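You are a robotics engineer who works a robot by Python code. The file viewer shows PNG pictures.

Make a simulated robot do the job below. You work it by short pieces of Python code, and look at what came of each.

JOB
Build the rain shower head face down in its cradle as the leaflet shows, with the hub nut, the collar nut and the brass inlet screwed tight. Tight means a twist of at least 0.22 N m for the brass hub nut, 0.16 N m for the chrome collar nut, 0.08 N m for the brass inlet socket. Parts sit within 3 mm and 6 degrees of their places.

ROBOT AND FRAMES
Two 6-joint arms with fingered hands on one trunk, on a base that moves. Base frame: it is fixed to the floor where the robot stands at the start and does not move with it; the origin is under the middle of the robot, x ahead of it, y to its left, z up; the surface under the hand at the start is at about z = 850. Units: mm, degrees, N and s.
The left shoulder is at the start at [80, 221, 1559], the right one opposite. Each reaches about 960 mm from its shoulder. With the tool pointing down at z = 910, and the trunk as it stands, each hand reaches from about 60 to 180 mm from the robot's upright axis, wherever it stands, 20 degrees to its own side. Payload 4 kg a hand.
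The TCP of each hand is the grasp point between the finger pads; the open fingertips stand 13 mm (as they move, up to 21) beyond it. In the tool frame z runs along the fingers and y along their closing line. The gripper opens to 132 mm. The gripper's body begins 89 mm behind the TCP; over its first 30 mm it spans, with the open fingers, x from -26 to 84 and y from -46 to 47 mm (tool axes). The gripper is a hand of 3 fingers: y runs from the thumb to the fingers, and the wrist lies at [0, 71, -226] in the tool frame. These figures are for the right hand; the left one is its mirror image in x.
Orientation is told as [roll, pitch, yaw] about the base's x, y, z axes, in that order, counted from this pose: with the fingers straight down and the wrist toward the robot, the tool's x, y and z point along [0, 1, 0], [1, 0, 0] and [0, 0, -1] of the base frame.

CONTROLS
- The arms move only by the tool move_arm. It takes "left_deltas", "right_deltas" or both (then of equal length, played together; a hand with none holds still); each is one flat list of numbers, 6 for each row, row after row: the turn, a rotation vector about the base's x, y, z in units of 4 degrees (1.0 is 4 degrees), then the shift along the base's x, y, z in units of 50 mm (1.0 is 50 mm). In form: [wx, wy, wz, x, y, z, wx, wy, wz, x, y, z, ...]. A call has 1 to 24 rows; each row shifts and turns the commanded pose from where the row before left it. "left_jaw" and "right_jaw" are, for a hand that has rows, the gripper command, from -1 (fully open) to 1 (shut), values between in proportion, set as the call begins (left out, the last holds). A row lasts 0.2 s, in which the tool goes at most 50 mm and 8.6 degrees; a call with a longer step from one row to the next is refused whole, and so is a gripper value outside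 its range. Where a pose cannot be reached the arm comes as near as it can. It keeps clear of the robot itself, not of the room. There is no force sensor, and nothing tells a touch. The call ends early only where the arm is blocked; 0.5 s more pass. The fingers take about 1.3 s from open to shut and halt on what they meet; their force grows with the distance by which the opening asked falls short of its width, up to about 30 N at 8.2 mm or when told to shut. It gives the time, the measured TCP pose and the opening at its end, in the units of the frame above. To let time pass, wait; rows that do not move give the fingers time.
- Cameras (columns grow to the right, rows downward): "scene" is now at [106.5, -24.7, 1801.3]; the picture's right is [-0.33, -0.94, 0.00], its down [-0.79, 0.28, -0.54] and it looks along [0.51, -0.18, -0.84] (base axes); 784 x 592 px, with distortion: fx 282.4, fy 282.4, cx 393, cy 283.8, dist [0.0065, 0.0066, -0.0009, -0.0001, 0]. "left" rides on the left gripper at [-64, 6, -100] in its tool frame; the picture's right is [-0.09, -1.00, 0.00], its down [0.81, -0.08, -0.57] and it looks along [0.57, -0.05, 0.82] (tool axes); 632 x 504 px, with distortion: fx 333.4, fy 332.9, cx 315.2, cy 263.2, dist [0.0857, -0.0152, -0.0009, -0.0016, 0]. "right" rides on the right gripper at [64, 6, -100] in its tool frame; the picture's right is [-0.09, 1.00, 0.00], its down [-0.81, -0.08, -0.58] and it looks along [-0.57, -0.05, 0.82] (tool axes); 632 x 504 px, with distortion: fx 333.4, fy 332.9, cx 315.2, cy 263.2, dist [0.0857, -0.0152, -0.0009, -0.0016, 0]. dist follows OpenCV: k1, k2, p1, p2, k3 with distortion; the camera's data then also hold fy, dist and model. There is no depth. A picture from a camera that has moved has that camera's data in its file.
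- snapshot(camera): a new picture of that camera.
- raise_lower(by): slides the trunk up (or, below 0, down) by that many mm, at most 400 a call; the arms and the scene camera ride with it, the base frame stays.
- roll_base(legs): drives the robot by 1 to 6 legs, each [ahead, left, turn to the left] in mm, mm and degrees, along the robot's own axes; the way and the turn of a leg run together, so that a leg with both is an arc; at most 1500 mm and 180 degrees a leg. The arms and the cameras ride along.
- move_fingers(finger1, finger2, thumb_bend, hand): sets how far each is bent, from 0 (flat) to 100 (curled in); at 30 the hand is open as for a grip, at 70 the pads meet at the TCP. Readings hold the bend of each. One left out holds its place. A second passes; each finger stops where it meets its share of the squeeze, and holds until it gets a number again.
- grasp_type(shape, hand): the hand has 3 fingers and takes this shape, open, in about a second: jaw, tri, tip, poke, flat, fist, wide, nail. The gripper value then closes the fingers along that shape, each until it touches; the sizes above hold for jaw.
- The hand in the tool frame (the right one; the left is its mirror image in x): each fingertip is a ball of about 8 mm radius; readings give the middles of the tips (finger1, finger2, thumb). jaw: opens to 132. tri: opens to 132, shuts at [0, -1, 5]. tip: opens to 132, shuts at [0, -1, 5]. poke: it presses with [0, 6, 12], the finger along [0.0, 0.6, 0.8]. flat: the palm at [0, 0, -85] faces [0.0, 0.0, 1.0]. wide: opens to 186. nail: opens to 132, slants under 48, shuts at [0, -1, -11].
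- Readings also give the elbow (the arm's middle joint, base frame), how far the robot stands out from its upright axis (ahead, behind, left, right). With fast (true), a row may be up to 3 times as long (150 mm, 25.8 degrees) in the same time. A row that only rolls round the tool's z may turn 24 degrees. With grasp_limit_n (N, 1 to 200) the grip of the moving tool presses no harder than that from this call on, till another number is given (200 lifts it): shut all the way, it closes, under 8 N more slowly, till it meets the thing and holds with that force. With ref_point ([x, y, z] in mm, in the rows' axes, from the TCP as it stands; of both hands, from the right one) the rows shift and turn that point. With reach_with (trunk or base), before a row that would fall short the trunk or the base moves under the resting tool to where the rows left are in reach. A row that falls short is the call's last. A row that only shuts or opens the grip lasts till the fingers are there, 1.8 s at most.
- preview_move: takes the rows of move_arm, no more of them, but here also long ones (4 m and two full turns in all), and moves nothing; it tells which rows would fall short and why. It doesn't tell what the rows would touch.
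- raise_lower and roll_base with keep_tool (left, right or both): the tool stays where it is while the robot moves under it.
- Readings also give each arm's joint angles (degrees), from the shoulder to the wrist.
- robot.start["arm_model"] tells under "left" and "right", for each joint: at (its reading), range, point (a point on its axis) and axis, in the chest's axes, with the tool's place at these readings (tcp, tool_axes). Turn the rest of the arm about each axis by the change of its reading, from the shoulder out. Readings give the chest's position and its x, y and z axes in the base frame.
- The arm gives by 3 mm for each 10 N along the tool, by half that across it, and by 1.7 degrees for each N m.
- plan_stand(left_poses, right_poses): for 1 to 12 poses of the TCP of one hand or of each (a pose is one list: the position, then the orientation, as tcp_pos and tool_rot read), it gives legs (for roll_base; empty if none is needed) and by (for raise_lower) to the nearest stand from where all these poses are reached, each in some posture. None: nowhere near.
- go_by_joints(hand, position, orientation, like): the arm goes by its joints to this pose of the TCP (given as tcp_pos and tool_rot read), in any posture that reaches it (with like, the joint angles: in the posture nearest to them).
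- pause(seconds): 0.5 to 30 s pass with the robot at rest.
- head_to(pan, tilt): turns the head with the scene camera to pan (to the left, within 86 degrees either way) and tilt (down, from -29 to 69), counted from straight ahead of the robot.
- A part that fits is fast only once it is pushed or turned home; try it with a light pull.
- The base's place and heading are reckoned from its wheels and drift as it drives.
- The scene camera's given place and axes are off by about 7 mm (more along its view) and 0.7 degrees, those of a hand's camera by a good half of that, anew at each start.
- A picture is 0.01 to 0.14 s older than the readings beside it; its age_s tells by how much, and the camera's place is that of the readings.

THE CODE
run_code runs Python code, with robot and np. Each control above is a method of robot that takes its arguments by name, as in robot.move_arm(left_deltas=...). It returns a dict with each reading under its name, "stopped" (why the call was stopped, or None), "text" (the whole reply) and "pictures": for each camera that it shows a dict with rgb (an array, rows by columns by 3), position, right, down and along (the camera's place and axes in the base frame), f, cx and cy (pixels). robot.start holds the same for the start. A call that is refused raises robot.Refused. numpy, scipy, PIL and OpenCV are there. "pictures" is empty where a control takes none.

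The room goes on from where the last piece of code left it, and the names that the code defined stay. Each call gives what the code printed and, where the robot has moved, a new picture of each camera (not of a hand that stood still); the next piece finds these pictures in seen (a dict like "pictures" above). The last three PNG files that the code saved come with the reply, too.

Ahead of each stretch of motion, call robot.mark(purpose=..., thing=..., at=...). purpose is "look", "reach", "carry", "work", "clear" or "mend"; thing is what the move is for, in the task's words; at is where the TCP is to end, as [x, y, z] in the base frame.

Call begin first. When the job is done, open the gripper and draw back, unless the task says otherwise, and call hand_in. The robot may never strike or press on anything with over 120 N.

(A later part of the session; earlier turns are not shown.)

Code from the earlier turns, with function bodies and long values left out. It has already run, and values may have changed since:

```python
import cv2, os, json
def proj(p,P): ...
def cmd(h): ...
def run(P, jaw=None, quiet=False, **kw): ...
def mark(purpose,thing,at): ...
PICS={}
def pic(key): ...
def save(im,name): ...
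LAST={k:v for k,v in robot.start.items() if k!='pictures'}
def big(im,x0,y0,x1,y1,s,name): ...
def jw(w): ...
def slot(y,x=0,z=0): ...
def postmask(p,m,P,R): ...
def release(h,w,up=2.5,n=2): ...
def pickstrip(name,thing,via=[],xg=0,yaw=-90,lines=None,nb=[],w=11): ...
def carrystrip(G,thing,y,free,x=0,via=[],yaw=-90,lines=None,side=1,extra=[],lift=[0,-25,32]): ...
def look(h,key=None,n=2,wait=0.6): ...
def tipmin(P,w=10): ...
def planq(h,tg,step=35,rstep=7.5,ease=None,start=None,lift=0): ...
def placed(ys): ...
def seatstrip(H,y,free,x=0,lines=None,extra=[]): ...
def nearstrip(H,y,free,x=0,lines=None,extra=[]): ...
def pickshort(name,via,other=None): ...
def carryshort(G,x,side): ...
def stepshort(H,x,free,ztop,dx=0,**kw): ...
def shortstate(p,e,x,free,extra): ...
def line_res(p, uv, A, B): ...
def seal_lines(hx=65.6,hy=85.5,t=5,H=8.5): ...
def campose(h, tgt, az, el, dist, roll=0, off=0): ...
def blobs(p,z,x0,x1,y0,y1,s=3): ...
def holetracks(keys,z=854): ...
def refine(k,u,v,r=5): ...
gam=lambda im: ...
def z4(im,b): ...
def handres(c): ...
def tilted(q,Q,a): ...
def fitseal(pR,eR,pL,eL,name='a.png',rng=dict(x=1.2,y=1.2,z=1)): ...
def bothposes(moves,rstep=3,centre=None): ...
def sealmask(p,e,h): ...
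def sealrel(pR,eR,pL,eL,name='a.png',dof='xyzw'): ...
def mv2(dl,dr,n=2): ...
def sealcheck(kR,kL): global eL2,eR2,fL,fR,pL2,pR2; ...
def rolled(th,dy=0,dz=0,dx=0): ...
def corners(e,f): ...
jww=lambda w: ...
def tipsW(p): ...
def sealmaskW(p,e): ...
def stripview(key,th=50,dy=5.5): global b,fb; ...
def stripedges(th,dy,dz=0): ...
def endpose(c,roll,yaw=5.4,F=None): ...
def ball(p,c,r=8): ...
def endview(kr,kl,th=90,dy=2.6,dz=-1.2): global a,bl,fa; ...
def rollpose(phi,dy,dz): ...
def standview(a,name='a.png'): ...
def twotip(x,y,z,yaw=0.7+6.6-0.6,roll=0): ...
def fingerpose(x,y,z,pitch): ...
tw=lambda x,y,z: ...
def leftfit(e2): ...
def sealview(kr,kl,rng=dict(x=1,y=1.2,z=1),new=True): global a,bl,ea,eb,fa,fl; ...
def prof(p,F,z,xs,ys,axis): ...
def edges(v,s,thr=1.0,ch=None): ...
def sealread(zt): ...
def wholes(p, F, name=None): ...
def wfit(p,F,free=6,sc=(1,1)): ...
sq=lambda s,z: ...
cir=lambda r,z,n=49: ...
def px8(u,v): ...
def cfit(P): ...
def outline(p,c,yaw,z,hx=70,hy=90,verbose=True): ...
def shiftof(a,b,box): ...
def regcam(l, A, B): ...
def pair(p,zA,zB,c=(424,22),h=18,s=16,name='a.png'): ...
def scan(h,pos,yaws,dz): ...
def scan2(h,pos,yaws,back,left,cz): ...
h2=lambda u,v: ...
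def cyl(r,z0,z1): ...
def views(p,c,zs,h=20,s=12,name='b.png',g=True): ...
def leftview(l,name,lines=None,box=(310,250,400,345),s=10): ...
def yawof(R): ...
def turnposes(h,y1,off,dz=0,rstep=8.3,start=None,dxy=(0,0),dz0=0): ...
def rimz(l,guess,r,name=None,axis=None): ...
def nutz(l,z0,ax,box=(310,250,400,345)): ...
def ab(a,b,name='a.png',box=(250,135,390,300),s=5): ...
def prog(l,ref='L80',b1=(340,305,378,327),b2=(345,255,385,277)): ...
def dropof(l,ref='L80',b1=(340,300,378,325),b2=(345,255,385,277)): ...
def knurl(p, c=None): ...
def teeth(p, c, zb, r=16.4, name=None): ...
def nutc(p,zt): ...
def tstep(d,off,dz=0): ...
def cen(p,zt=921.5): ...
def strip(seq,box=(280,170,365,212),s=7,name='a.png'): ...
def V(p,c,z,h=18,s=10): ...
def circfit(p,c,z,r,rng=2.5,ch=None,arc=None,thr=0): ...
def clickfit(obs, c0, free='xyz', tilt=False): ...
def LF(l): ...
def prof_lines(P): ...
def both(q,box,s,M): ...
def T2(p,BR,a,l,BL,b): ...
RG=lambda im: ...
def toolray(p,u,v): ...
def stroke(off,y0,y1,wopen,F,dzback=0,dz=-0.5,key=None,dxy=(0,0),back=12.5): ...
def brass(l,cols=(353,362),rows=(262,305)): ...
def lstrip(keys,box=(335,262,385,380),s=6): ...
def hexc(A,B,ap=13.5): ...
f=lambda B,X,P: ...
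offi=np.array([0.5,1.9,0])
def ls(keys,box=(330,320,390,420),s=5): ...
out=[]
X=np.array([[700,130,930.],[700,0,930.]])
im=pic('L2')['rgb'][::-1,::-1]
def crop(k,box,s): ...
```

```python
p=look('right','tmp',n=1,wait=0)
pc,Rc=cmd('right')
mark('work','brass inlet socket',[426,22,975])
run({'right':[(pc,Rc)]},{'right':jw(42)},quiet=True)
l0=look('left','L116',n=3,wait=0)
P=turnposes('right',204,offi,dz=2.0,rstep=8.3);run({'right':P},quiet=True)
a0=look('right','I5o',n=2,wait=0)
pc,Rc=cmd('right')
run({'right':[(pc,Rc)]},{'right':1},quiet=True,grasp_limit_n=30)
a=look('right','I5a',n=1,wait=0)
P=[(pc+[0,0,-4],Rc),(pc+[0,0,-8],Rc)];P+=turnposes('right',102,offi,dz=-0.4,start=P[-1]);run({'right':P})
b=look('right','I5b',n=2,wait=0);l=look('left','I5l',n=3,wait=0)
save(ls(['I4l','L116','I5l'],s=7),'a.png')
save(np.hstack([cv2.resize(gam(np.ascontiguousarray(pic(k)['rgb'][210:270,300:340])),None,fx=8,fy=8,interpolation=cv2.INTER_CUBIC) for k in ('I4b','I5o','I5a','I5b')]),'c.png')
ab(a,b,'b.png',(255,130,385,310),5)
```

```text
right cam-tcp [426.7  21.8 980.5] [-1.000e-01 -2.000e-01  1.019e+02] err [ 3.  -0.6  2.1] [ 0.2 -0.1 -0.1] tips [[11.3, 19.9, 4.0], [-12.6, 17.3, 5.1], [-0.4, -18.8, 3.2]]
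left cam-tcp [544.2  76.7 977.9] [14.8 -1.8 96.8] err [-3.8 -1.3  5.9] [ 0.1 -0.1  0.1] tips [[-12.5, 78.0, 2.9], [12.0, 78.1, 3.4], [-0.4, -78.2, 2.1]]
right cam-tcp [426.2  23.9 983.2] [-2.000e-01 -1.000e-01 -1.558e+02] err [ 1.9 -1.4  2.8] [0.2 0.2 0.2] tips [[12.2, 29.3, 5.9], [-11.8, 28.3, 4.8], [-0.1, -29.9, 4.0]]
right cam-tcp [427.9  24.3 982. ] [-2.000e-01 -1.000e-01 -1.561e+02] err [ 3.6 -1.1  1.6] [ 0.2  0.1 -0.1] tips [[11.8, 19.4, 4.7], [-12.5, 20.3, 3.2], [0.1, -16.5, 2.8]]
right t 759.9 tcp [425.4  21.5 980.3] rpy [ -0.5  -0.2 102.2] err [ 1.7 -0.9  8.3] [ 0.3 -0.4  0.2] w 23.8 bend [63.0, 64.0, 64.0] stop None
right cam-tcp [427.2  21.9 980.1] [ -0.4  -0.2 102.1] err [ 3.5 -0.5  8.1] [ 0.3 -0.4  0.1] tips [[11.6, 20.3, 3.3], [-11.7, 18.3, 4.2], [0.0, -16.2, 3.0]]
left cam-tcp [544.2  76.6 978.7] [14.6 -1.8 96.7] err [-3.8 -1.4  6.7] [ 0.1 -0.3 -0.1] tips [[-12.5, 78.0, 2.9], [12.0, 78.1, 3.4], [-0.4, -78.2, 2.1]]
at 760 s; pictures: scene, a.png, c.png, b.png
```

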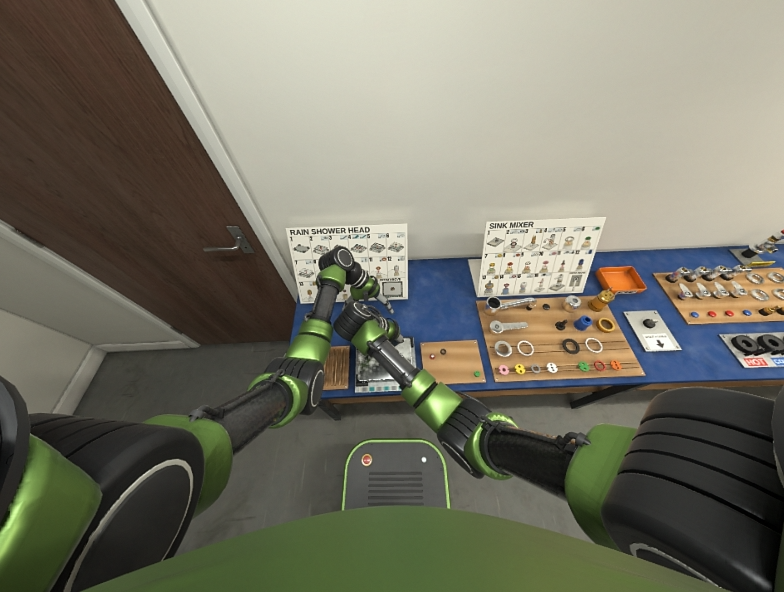

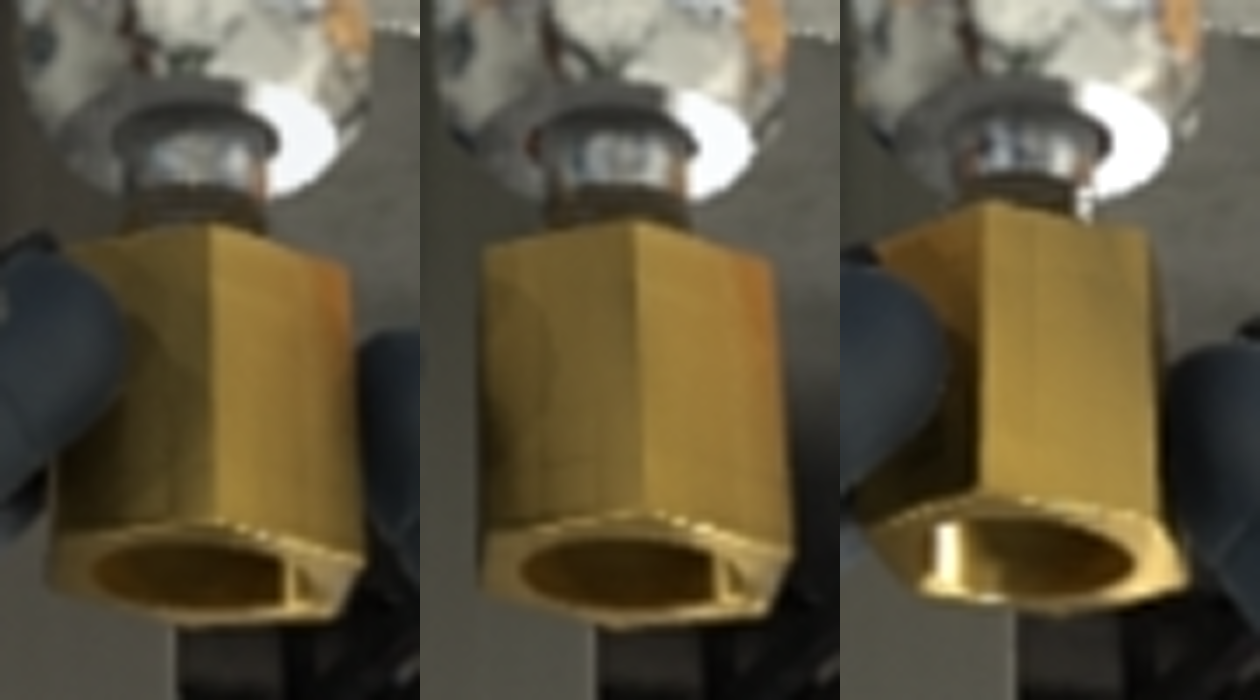

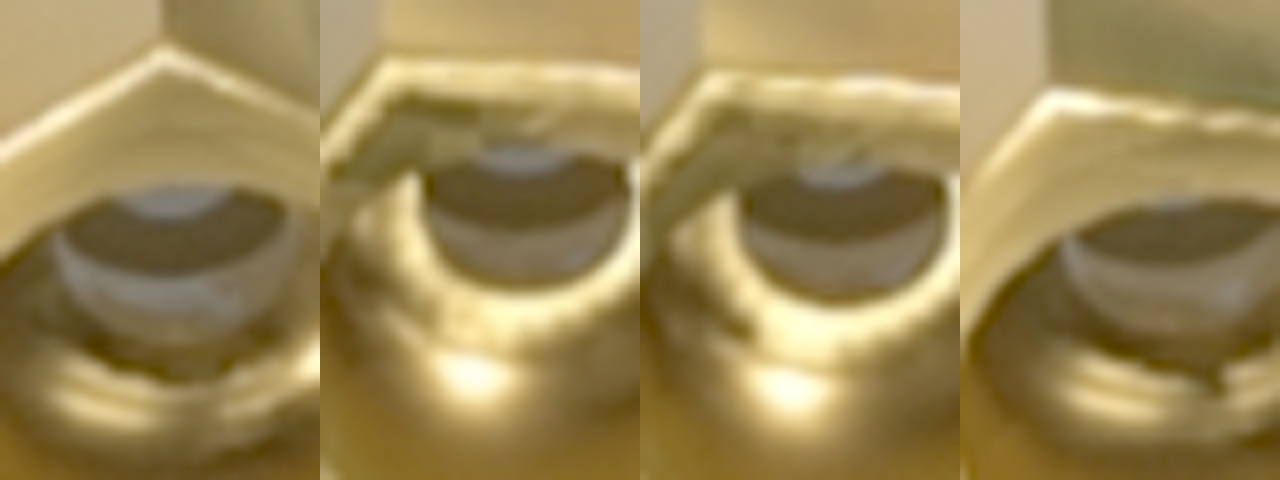

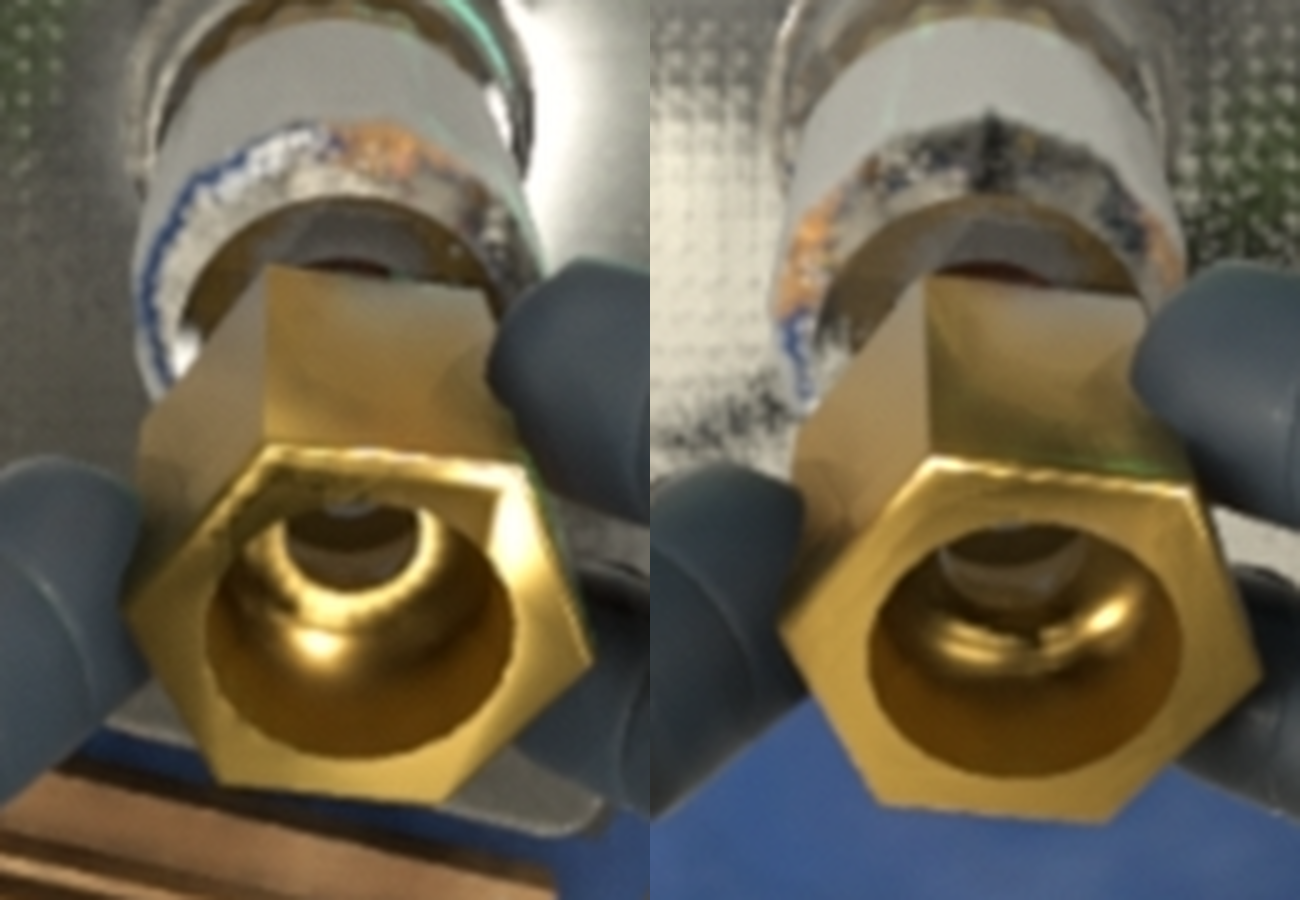

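```python
pc,Rc=cmd('right')
mark('work','brass inlet socket',[426,22,981])
run({'right':[(pc+[0,0,4],Rc),(pc+[0,0,7],Rc)]},quiet=True)
pc,Rc=cmd('right')
run({'right':[(pc,Rc)]},{'right':jw(42)},quiet=True)
l=look('left','L117',n=3,wait=0);p=look('right','R139',n=2,wait=0)
save(ls(['L116','L117'],s=10),'a.png')
big(p['rgb'],255,130,385,310,6,'b.png')
```

```text
left cam-tcp [544.3  77.1 978.4] [14.8 -1.8 96.7] err [-3.7 -0.9  6.4] [ 0.  -0.1 -0. ] tips [[-12.5, 78.0, 2.9], [12.0, 78.1, 3.4], [-0.4, -78.2, 2.1]]
right cam-tcp [425.3  22.1 980.5] [-0.000e+00 -1.000e-01  1.021e+02] err [ 1.6 -0.3  1.5] [0.1 0.  0.1] tips [[12.1, 29.2, 5.4], [-12.3, 27.9, 4.7], [1.2, -30.4, 4.2]]
at 762 s; pictures: scene, right, a.png, b.png
```

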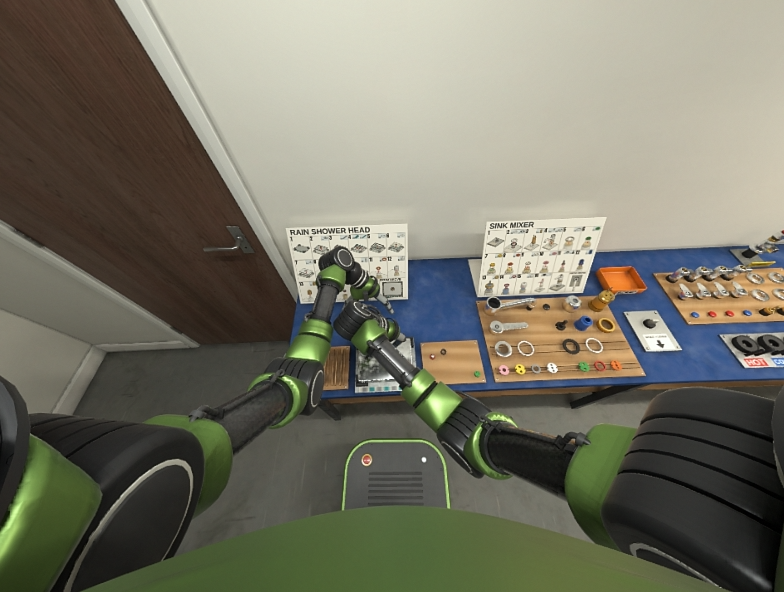

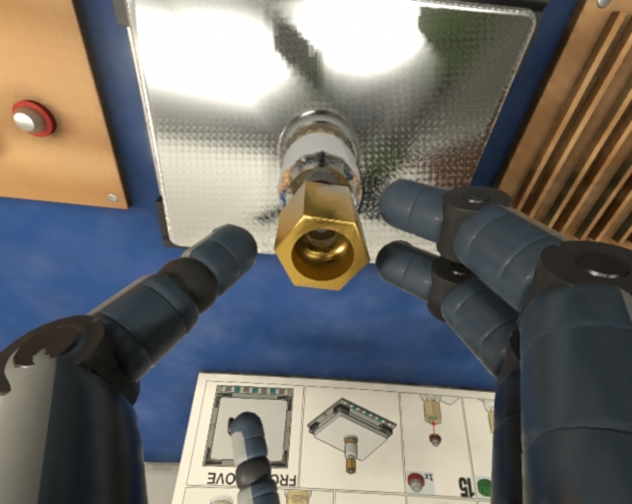

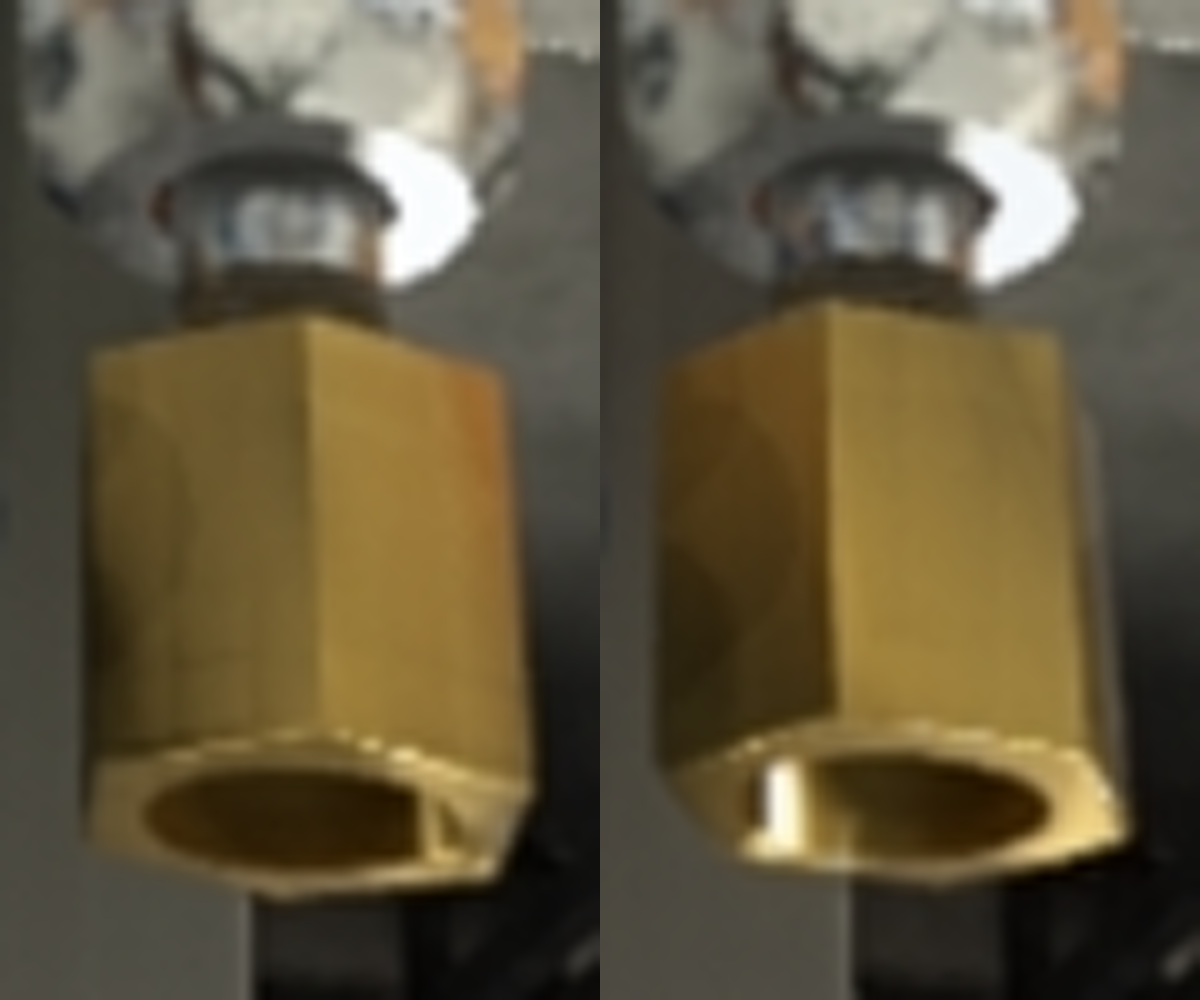

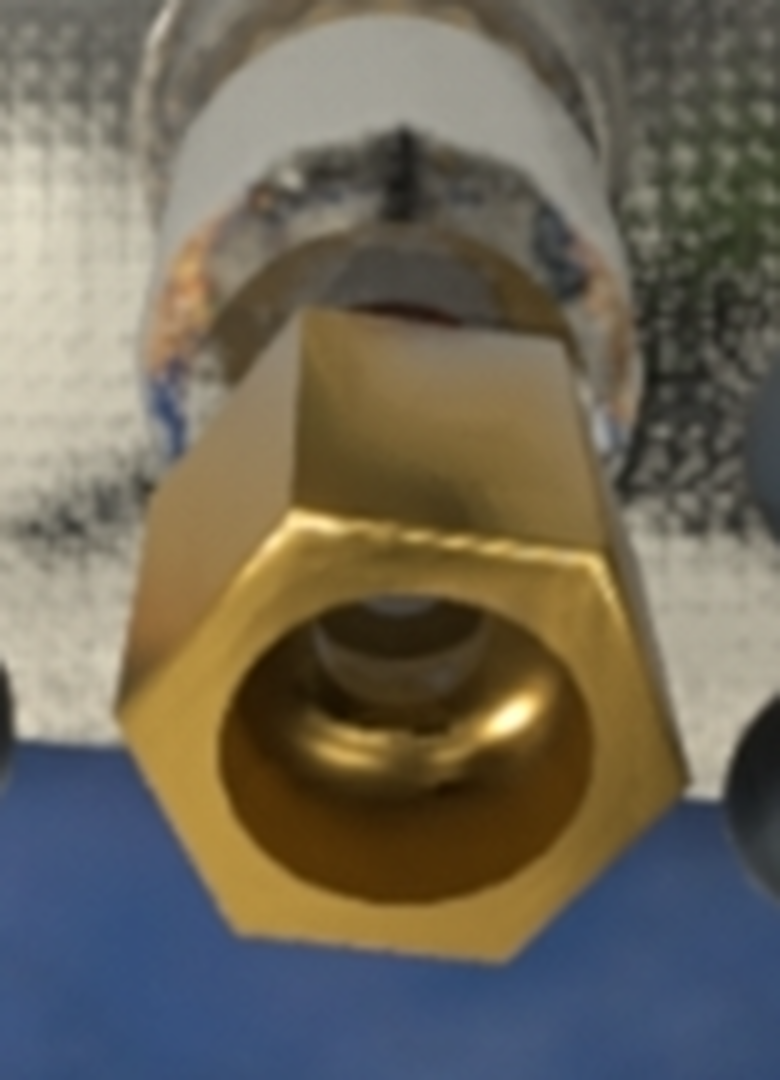

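```python
def pstroke(y0,y1,key,press=9,F=30,dzb=0.5,dxy=(0,0),rs=8.3):
    # starts with the fingers open, ends with them open and unloaded
    P=turnposes('right',y0,offi,dz=dzb,dxy=dxy,rstep=8.3);run({'right':P},quiet=True)
    pc,Rc=cmd('right')
    run({'right':[(pc,Rc)]},{'right':1},quiet=True,grasp_limit_n=F)
    a=look('right',key+'a',n=1,wait=0)
    P=[(pc+[0,0,-press/2],Rc),(pc+[0,0,-press],Rc)];P+=turnposes('right',y1,offi,dz=-0.4,start=P[-1],rstep=rs);run({'right':P},quiet=True)
    assert LAST['stopped'] is None
    b=look('right',key+'b',n=2,wait=0);l=look('left',key+'l',n=1,wait=0)
    pc,Rc=cmd('right')
    run({'right':[(pc+[0,0,press/2],Rc),(pc+[0,0,press-1],Rc)]},quiet=True)
    pc,Rc=cmd('right')
    run({'right':[(pc,Rc)]},{'right':jw(42)},quiet=True)
    look('left',key+'L',n=3,wait=0);look('right',key+'R',n=2,wait=0)
mark('work','brass inlet socket',[426,22,975])
pstroke(192,102,'I6',dzb=1.0)
pstroke(204,102,'I7',dzb=1.0)
save(ls(['L116','L117','I6L','I7L'],s=6),'a.png')
save(np.hstack([cv2.resize(gam(np.ascontiguousarray(pic(k)['rgb'][210:270,300:345])),None,fx=8,fy=8,interpolation=cv2.INTER_CUBIC) for k in ('I4b','R139','I6R','I7R')]),'c.png')
```

```text
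right cam-tcp [426.6  25.1 982.3] [-1.000e-01 -4.000e-01 -1.681e+02] err [2.1 0.1 2.3] [ 0.   0.4 -0.1] tips [[11.4, 18.5, 4.5], [-11.9, 19.3, 4.5], [0.2, -17.2, 2.8]]
right cam-tcp [425.8  20.6 980. ] [-2.00e-01 -1.00e-01  1.02e+02] err [ 2.1 -1.8  9.4] [ 0.2 -0.2  0. ] tips [[12.3, 17.8, 4.9], [-11.6, 17.6, 4.3], [0.0, -18.1, 3.1]]
left cam-tcp [545.   77.  978.3] [14.7 -1.7 96.7] err [-3.  -1.   6.3] [-0.  -0.2 -0.1] tips [[-12.5, 78.0, 2.9], [12.0, 78.1, 3.4], [-0.4, -78.2, 2.1]]
left cam-tcp [545.   77.1 978.1] [14.8 -1.8 96.7] err [-3.  -0.9  6.1] [ 0.  -0.1 -0.1] tips [[-12.5, 78.0, 2.9], [12.0, 78.1, 3.4], [-0.4, -78.2, 2.1]]
right cam-tcp [425.   20.2 982.4] [-1.000e-01 -0.000e+00  1.019e+02] err [ 1.3 -2.2  3.8] [ 0.  -0.1 -0.1] tips [[12.3, 29.2, 4.5], [-11.9, 28.7, 4.7], [-0.1, -30.3, 4.1]]
right cam-tcp [427.1  25.6 984. ] [ 2.000e-01  1.000e-01 -1.561e+02] err [2.8 0.2 4.4] [-0.1 -0.1 -0.1] tips [[12.1, 20.9, 5.2], [-10.8, 18.2, 5.4], [-0.5, -18.1, 3.2]]
right cam-tcp [425.7  22.1 980. ] [ -0.4  -0.3 102.1] err [ 2.  -0.3  9.8] [ 0.4 -0.3  0.1] tips [[12.7, 20.2, 3.9], [-12.9, 17.8, 3.6], [0.0, -17.0, 2.3]]
left cam-tcp [544.7  76.9 978.8] [14.7 -1.8 96.7] err [-3.3 -1.1  6.8] [-0.  -0.2 -0.1] tips [[-12.5, 78.0, 2.9], [12.0, 78.1, 3.4], [-0.4, -78.2, 2.1]]
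left cam-tcp [544.7  76.8 978.2] [14.9 -1.8 96.7] err [-3.3 -1.2  6.2] [ 0.   0.  -0.1] tips [[-12.5, 78.0, 2.9], [12.0, 78.1, 3.4], [-0.4, -78.2, 2.1]]
right cam-tcp [425.   21.4 981.4] [  0.   -0.3 102.1] err [ 1.3 -1.   3.2] [0.2 0.1 0.1] tips [[11.6, 29.1, 4.8], [-12.0, 29.0, 5.2], [-0.3, -30.0, 4.0]]
at 783 s; pictures: scene, a.png, c.png
```

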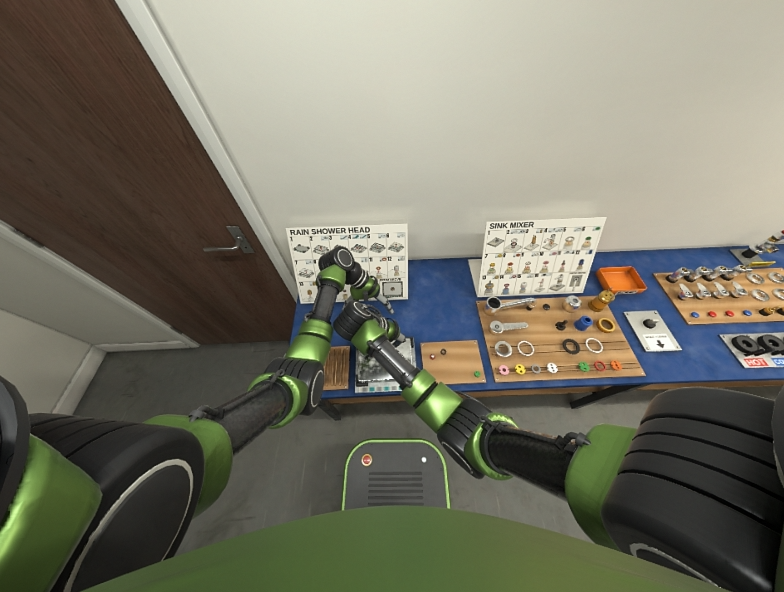

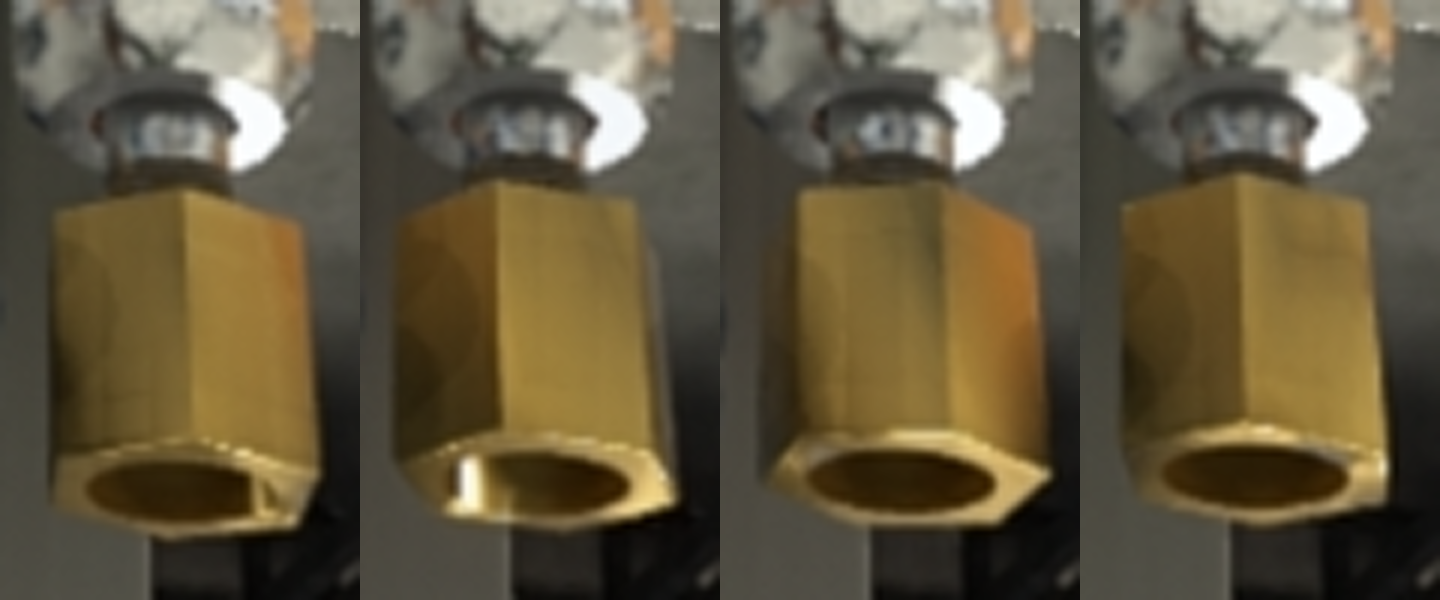

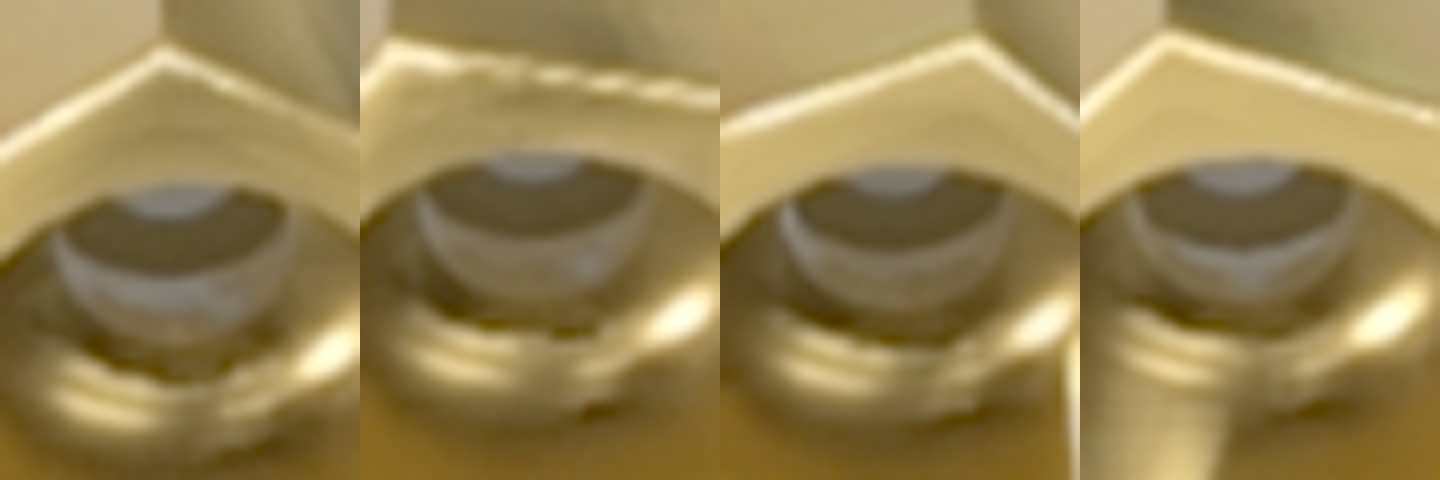

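```python
PH=-6
def nextb():
    global PH
    for b in range(102,70,-2):
        ph=(PH+b+30)%60-30
        if abs(ph)<=24: PH=ph;return b
mark('work','brass inlet socket',[426,22,973])
for k in (8,9,10,11):
    b=nextb();print('---',k,b,PH)
    pstroke(102+b,102,'I%d'%k,dzb=0.7 if k==8 else 1.0)
save(ls(['I7L','I8L','I9L','I10L','I11L'],s=5),'a.png')
save(np.hstack([cv2.resize(gam(np.ascontiguousarray(pic(k)['rgb'][210:270,300:345])),None,fx=6,fy=6,interpolation=cv2.INTER_CUBIC) for k in ('I7R','I8R','I9R','I10R','I11R')]),'c.png')
```

```text
--- 8 102 -24
right cam-tcp [427.5  25.3 983.7] [-1.000e-01 -0.000e+00 -1.561e+02] err [ 3.1 -0.1  4.8] [ 0.1  0.1 -0.1] tips [[11.9, 20.0, 4.5], [-13.0, 18.6, 5.6], [-0.3, -16.2, 3.2]]
right cam-tcp [427.5  21.9 981. ] [ -0.2  -0.4 102. ] err [ 3.8 -0.4 11.5] [ 0.4 -0.1 -0. ] tips [[11.9, 20.0, 4.5], [-12.3, 17.7, 3.4], [-0.7, -17.1, 2.0]]
left cam-tcp [544.5  76.2 978. ] [14.8 -1.9 96.7] err [-3.5 -1.8  6. ] [ 0.1 -0.1 -0.1] tips [[-12.5, 78.0, 2.9], [12.0, 78.1, 3.4], [-0.4, -78.2, 2.1]]
left cam-tcp [546.2  77.5 978. ] [14.8 -1.9 96.8] err [-1.8 -0.5  6. ] [ 0.1 -0.1  0. ] tips [[-12.5, 78.0, 2.9], [12.0, 78.1, 3.4], [-0.4, -78.2, 2.1]]
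right cam-tcp [426.   21.5 983.4] [ 1.000e-01 -2.000e-01  1.019e+02] err [ 2.3 -0.9  5.9] [ 0.2  0.1 -0.1] tips [[11.7, 28.9, 5.3], [-12.3, 28.5, 5.0], [0.4, -29.8, 4.4]]
--- 9 102 18
right cam-tcp [429.4  24.  983.5] [  -0.     0.2 -156.1] err [ 5.1 -1.4  5. ] [ 0.1 -0.2 -0.1] tips [[11.4, 19.6, 4.3], [-11.3, 19.9, 4.8], [-0.2, -16.4, 3.3]]
right cam-tcp [425.2  20.6 980.1] [ -0.  -0. 102.] err [ 1.5 -1.8 11. ] [ 0.1 -0.   0. ] tips [[12.1, 19.0, 4.8], [-12.3, 19.0, 3.6], [-0.2, -16.4, 3.3]]
left cam-tcp [543.8  76.5 977.3] [14.7 -1.9 96.7] err [-4.2 -1.5  5.3] [ 0.1 -0.2 -0. ] tips [[-12.5, 78.0, 2.9], [12.0, 78.1, 3.4], [-0.4, -78.2, 2.1]]
left cam-tcp [545.8  77.  978.3] [14.8 -1.7 96.7] err [-2.2 -1.   6.3] [-0.1 -0.1 -0.1] tips [[-12.5, 78.0, 2.9], [12.0, 78.1, 3.4], [-0.4, -78.2, 2.1]]
right cam-tcp [425.3  21.1 982.7] [2.000e-01 1.000e-01 1.021e+02] err [ 1.6 -1.3  5.6] [-0.1  0.1  0.1] tips [[11.7, 28.9, 5.3], [-12.4, 28.2, 4.9], [-1.1, -29.4, 4.0]]
--- 10 102 0
right cam-tcp [427.5  23.7 985.8] [  -0.2   -0.2 -156.1] err [ 3.2 -1.7  7.7] [ 0.2  0.2 -0.1] tips [[12.6, 19.3, 4.8], [-11.4, 17.9, 4.9], [0.6, -19.2, 3.0]]
right cam-tcp [426.5  22.3 982.3] [ -0.5  -0.4 102.1] err [ 2.8 -0.1 13.6] [ 0.5 -0.4  0.1] tips [[12.1, 18.7, 4.1], [-12.5, 17.6, 4.3], [0.3, -17.7, 2.4]]
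left cam-tcp [544.5  76.5 977.6] [14.8 -1.7 96.7] err [-3.5 -1.5  5.6] [-0.  -0.1 -0.1] tips [[-12.5, 78.0, 2.9], [12.0, 78.1, 3.4], [-0.4, -78.2, 2.1]]
left cam-tcp [543.5  77.4 977.8] [14.8 -1.9 96.7] err [-4.5 -0.6  5.8] [ 0.1 -0.1 -0.1] tips [[-12.5, 78.0, 2.9], [12.0, 78.1, 3.4], [-0.4, -78.2, 2.1]]
right cam-tcp [425.5  21.4 982.7] [-1.000e-01 -2.000e-01  1.021e+02] err [ 1.8 -1.   6. ] [ 0.2 -0.1  0.1] tips [[12.8, 28.6, 4.7], [-12.7, 29.5, 5.1], [-0.3, -28.9, 4.1]]
--- 11 102 -18
right cam-tcp [427.5  23.5 983.1] [   0.    -0.5 -156.1] err [ 3.2 -1.9  5.4] [-0.2  0.4 -0.1] tips [[12.3, 18.7, 5.1], [-12.1, 18.8, 4.8], [0.3, -18.4, 3.2]]
right cam-tcp [424.6  21.3 981.5] [-3.000e-01 -1.000e-01  1.023e+02] err [ 0.9 -1.  13.2] [ 0.1 -0.3  0.3] tips [[12.4, 19.1, 4.6], [-12.4, 18.0, 4.3], [0.3, -17.8, 1.8]]
left cam-tcp [543.1  77.2 977.9] [14.8 -1.9 96.7] err [-4.9 -0.8  5.9] [ 0.1 -0.1 -0.1] tips [[-12.5, 78.0, 2.9], [12.0, 78.1, 3.4], [-0.4, -78.2, 2.1]]
left cam-tcp [543.5  77.4 977.7] [14.8 -1.9 96.7] err [-4.5 -0.6  5.7] [ 0.1 -0.1 -0.1] tips [[-12.5, 78.0, 2.9], [12.0, 78.1, 3.4], [-0.4, -78.2, 2.1]]
right cam-tcp [424.8  21.2 984.2] [ -0.    0.  102.2] err [ 1.1 -1.2  7.9] [-0.  -0.   0.2] tips [[11.5, 28.7, 4.7], [-11.8, 29.2, 4.9], [-0.4, -29.2, 3.7]]
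at 825 s; pictures: scene, a.png, c.png
```

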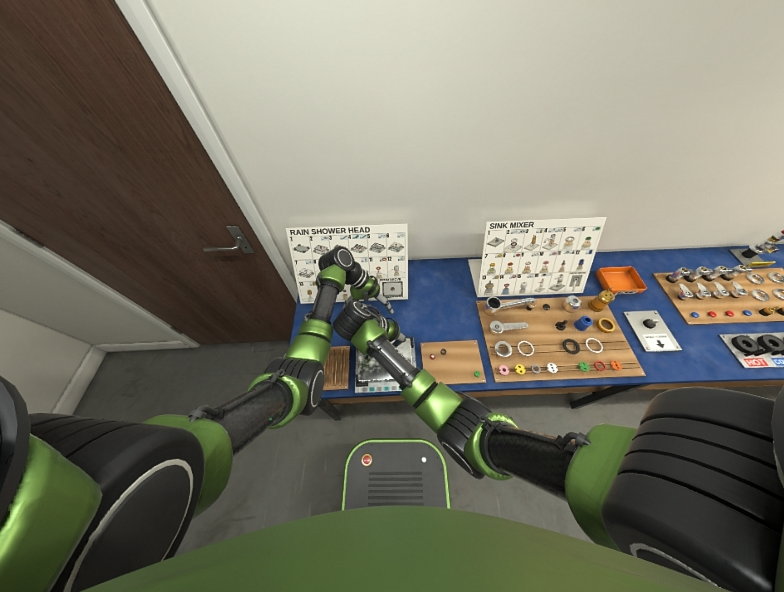

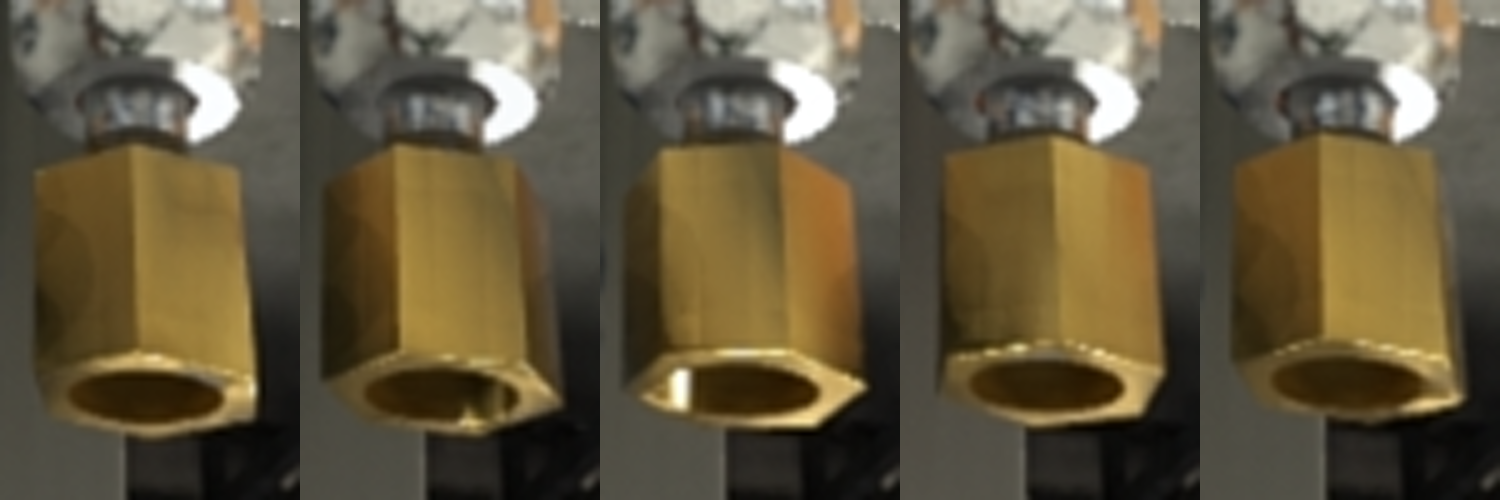

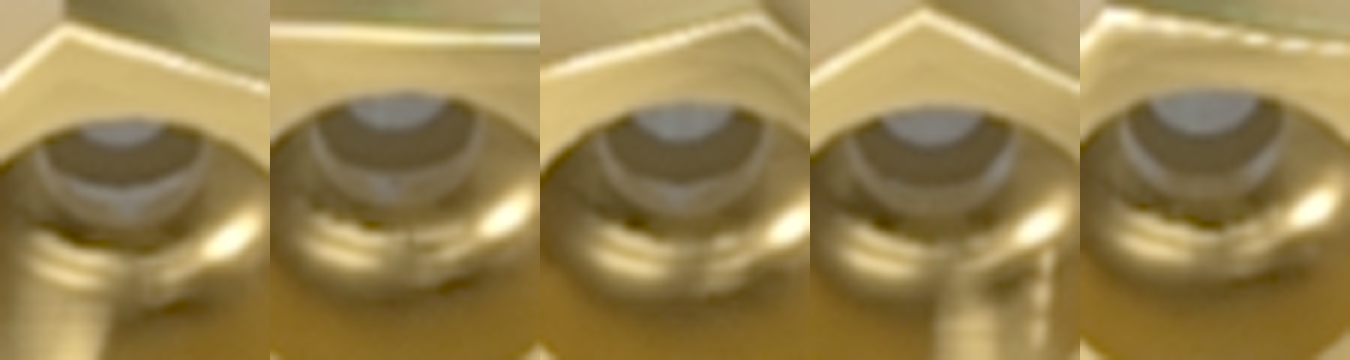

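```python
mark('work','brass inlet socket',[426,22,972])
zt=979.5
for k in (12,13,14):
    b=nextb();zm=pic('I%dR'%(k-1))['tool'][0][2];print('---',k,b,PH,round(zt-zm,1))
    pstroke(102+b,102,'I%d'%k,dzb=float(np.clip(zt-zm,-4.5,1)))
    zt-=0.4
save(ls(['I10L','I11L','I12L','I13L','I14L'],s=5),'a.png')
save(np.hstack([cv2.resize(gam(np.ascontiguousarray(pic(k)['rgb'][210:270,300:345])),None,fx=6,fy=6,interpolation=cv2.INTER_CUBIC) for k in ('I10R','I11R','I12R','I13R','I14R')]),'c.png')
```

```text
--- 12 102 24 -4.7
right cam-tcp [427.3  24.5 979.4] [   0.3   -0.  -156.1] err [ 2.9 -0.9  7.6] [-0.3 -0.1 -0.1] tips [[11.5, 18.4, 4.7], [-11.7, 18.2, 4.9], [0.2, -17.7, 2.0]]
right cam-tcp [425.6  21.3 976.5] [ -0.3   0.  102.3] err [ 1.9 -1.  14.1] [ 0.1 -0.3  0.3] tips [[12.3, 17.9, 4.6], [-11.5, 18.2, 4.0], [0.2, -17.7, 2.0]]
left cam-tcp [543.5  77.5 977.7] [14.7 -1.8 96.7] err [-4.5 -0.5  5.7] [-0.  -0.2 -0.1] tips [[-12.5, 78.0, 2.9], [12.0, 78.1, 3.4], [-0.4, -78.2, 2.1]]
left cam-tcp [545.   77.3 978.6] [14.8 -1.8 96.7] err [-3.  -0.7  6.6] [-0.  -0.1 -0.1] tips [[-12.5, 78.0, 2.9], [12.0, 78.1, 3.4], [-0.4, -78.2, 2.1]]
right cam-tcp [424.8  20.7 977.2] [-1.000e-01 -1.000e-01  1.021e+02] err [ 1.1 -1.7  6.8] [ 0.1 -0.1  0.1] tips [[11.9, 28.5, 5.0], [-12.4, 28.7, 4.9], [0.3, -29.0, 4.1]]
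--- 13 102 6 1.9
right cam-tcp [427.8  22.7 979.5] [ 1.000e-01 -2.000e-01 -1.561e+02] err [ 3.5 -2.7  8.1] [-0.2  0.1 -0.1] tips [[12.5, 17.3, 5.5], [-11.7, 19.7, 5.4], [0.8, -18.7, 1.7]]
right cam-tcp [425.1  21.2 975.8] [ -0.2  -0.2 102. ] err [ 1.4 -1.1 13.8] [ 0.3 -0.2 -0. ] tips [[12.6, 16.7, 3.6], [-12.3, 19.7, 3.7], [0.8, -18.7, 1.7]]
left cam-tcp [543.4  76.3 976.9] [14.7 -1.8 96.8] err [-4.6 -1.7  4.9] [ 0.  -0.2  0. ] tips [[-12.5, 78.0, 2.9], [12.0, 78.1, 3.4], [-0.4, -78.2, 2.1]]
left cam-tcp [545.7  77.4 978.1] [14.8 -1.7 96.8] err [-2.3 -0.6  6.1] [-0.1 -0.1  0. ] tips [[-12.5, 78.0, 2.9], [12.0, 78.1, 3.4], [-0.4, -78.2, 2.1]]
right cam-tcp [428.   21.2 979.6] [  0.    0.  101.9] err [ 4.3 -1.2  9.6] [-0.   0.  -0.1] tips [[11.9, 29.5, 5.0], [-11.8, 29.5, 4.8], [-0.2, -29.7, 4.0]]
--- 14 102 -12 -0.9
right cam-tcp [427.3  24.8 976.5] [-1.000e-01 -3.000e-01 -1.562e+02] err [ 2.9 -0.6  7.4] [-0.   0.3 -0.2] tips [[11.8, 20.7, 4.8], [-12.2, 18.8, 4.7], [0.4, -16.9, 2.2]]
right cam-tcp [427.3  21.7 974.2] [-2.00e-01 -1.00e-01  1.02e+02] err [ 3.6 -0.6 14.5] [ 0.2 -0.2 -0. ] tips [[11.9, 19.7, 3.8], [-11.9, 18.6, 4.1], [0.4, -16.9, 2.2]]
left cam-tcp [544.7  76.1 977.1] [14.8 -1.8 96.7] err [-3.3 -1.9  5.1] [-0.  -0.1 -0. ] tips [[-12.5, 78.0, 2.9], [12.0, 78.1, 3.4], [-0.4, -78.2, 2.1]]
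left cam-tcp [544.9  77.8 976.4] [14.8 -1.8 96.7] err [-3.1 -0.2  4.4] [ 0.  -0.1 -0.1] tips [[-12.5, 78.0, 2.9], [12.0, 78.1, 3.4], [-0.4, -78.2, 2.1]]
right cam-tcp [426.2  21.  976.6] [1.00e-01 1.00e-01 1.02e+02] err [ 2.5 -1.4  8.9] [-0.1  0.1 -0. ] tips [[12.7, 29.4, 4.7], [-12.0, 27.6, 5.6], [-0.3, -29.8, 4.1]]
at 858 s; pictures: scene, right, a.png, c.png
```

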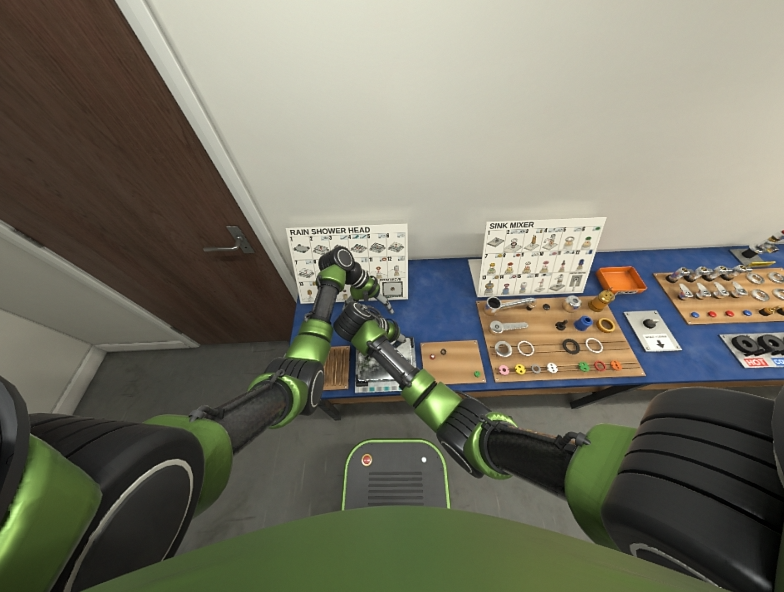

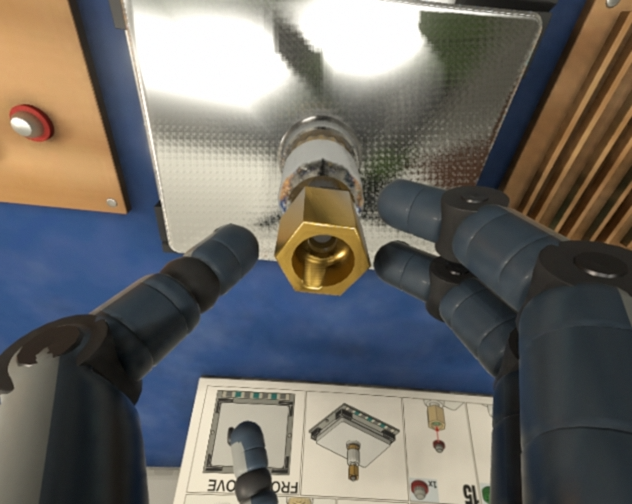

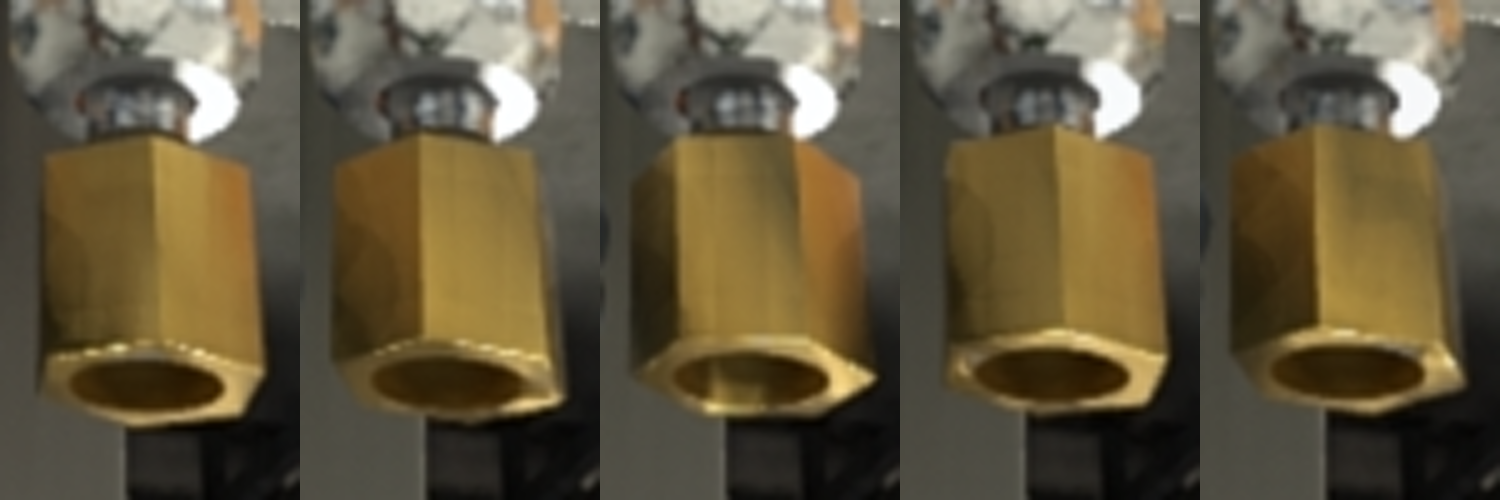

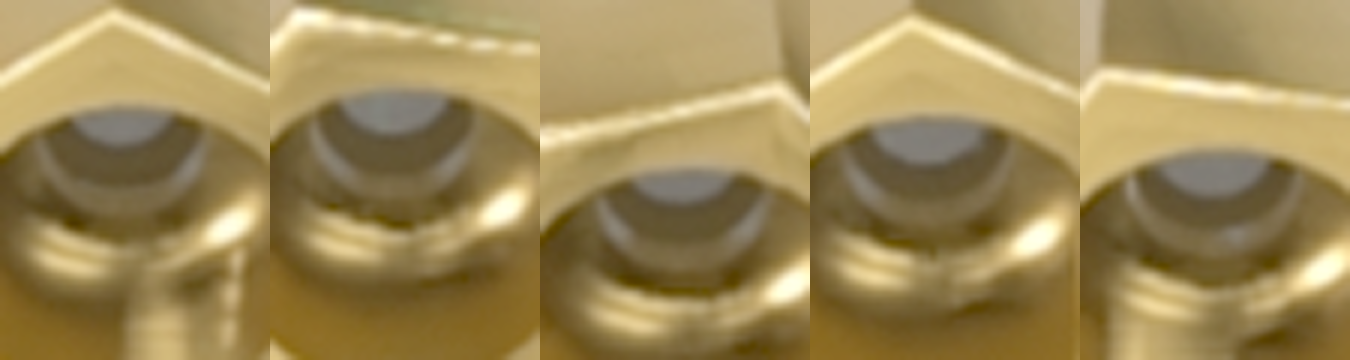

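```python
mark('work','brass inlet socket',[426,22,971])
for k in (15,16):
    b=nextb();zm=pic('I%dR'%(k-1))['tool'][0][2];print('---',k,b,PH,round(zt-zm,1))
    pstroke(102+b,102,'I%d'%k,dzb=float(np.clip(zt-zm,-3,1.2)),press=11)
    zt-=0.4
save(ls(['I12L','I13L','I14L','I15L','I16L'],s=5),'a.png')
save(np.hstack([cv2.resize(gam(np.ascontiguousarray(pic(k)['rgb'][222:267,303:341])),None,fx=8,fy=8,interpolation=cv2.INTER_CUBIC) for k in ('I12R','I13R','I14R','I15R','I16R')]),'c.png')
ab(pic('I16a'),pic('I16b'),'b.png',(255,130,385,320),5)
```

```text
--- 15 96 24 1.7
right cam-tcp [427.3  22.9 976.1] [ 1.000e-01 -3.000e-01 -1.622e+02] err [ 2.8 -2.3  7.2] [-0.2  0.3 -0.2] tips [[12.6, 18.2, 5.2], [-12.3, 18.3, 5.3], [-0.6, -17.2, 2.5]]
right cam-tcp [426.5  21.8 972.5] [-1.000e-01 -1.000e-01  1.021e+02] err [ 2.8 -0.6 15. ] [ 0.2 -0.1  0.1] tips [[12.6, 18.2, 5.2], [-12.3, 18.3, 5.3], [-0.5, -17.6, 1.3]]
left cam-tcp [544.4  77.6 976.8] [14.8 -1.8 96.7] err [-3.6 -0.4  4.8] [ 0.  -0.1 -0.1] tips [[-12.5, 78.0, 2.9], [12.0, 78.1, 3.4], [-0.4, -78.2, 2.1]]
left cam-tcp [544.9  77.8 976.4] [14.8 -1.8 96.7] err [-3.1 -0.2  4.4] [ 0.  -0.1 -0.1] tips [[-12.5, 78.0, 2.9], [12.0, 78.1, 3.4], [-0.4, -78.2, 2.1]]
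right cam-tcp [425.4  22.2 976.7] [-0.000e+00 -1.000e-01  1.021e+02] err [ 1.7 -0.1  9.2] [0.1 0.  0.1] tips [[12.1, 29.1, 5.8], [-11.7, 29.2, 4.1], [0.2, -30.3, 3.9]]
--- 16 102 6 1.2
right cam-tcp [426.   23.2 977.2] [   0.2   -0.2 -156.1] err [ 1.7 -2.2  8.5] [-0.3  0.1 -0.1] tips [[11.7, 18.5, 4.8], [-11.3, 18.4, 5.3], [-0.2, -19.5, 3.1]]
right cam-tcp [424.6  21.  975.2] [ -0.3   0.  102.2] err [ 0.9 -1.4 17.8] [ 0.1 -0.3  0.2] tips [[12.0, 16.9, 3.9], [-12.1, 17.6, 4.0], [-0.2, -18.0, 1.2]]
left cam-tcp [545.1  75.8 978.2] [14.8 -1.7 96.7] err [-2.9 -2.2  6.2] [-0.1 -0.1 -0. ] tips [[-12.5, 78.0, 2.9], [12.0, 78.1, 3.4], [-0.4, -78.2, 2.1]]
left cam-tcp [544.8  76.5 976.7] [14.9 -1.8 96.7] err [-3.2 -1.5  4.7] [-0.  -0.  -0.1] tips [[-12.5, 78.0, 2.9], [12.0, 78.1, 3.4], [-0.4, -78.2, 2.1]]
right cam-tcp [425.9  21.7 977.8] [0.000e+00 1.000e-01 1.022e+02] err [ 2.2 -0.6 10.5] [-0.1 -0.   0.2] tips [[11.5, 29.3, 5.2], [-12.6, 28.9, 4.5], [0.3, -30.4, 3.7]]
at 880 s; pictures: scene, a.png, c.png, b.png
```

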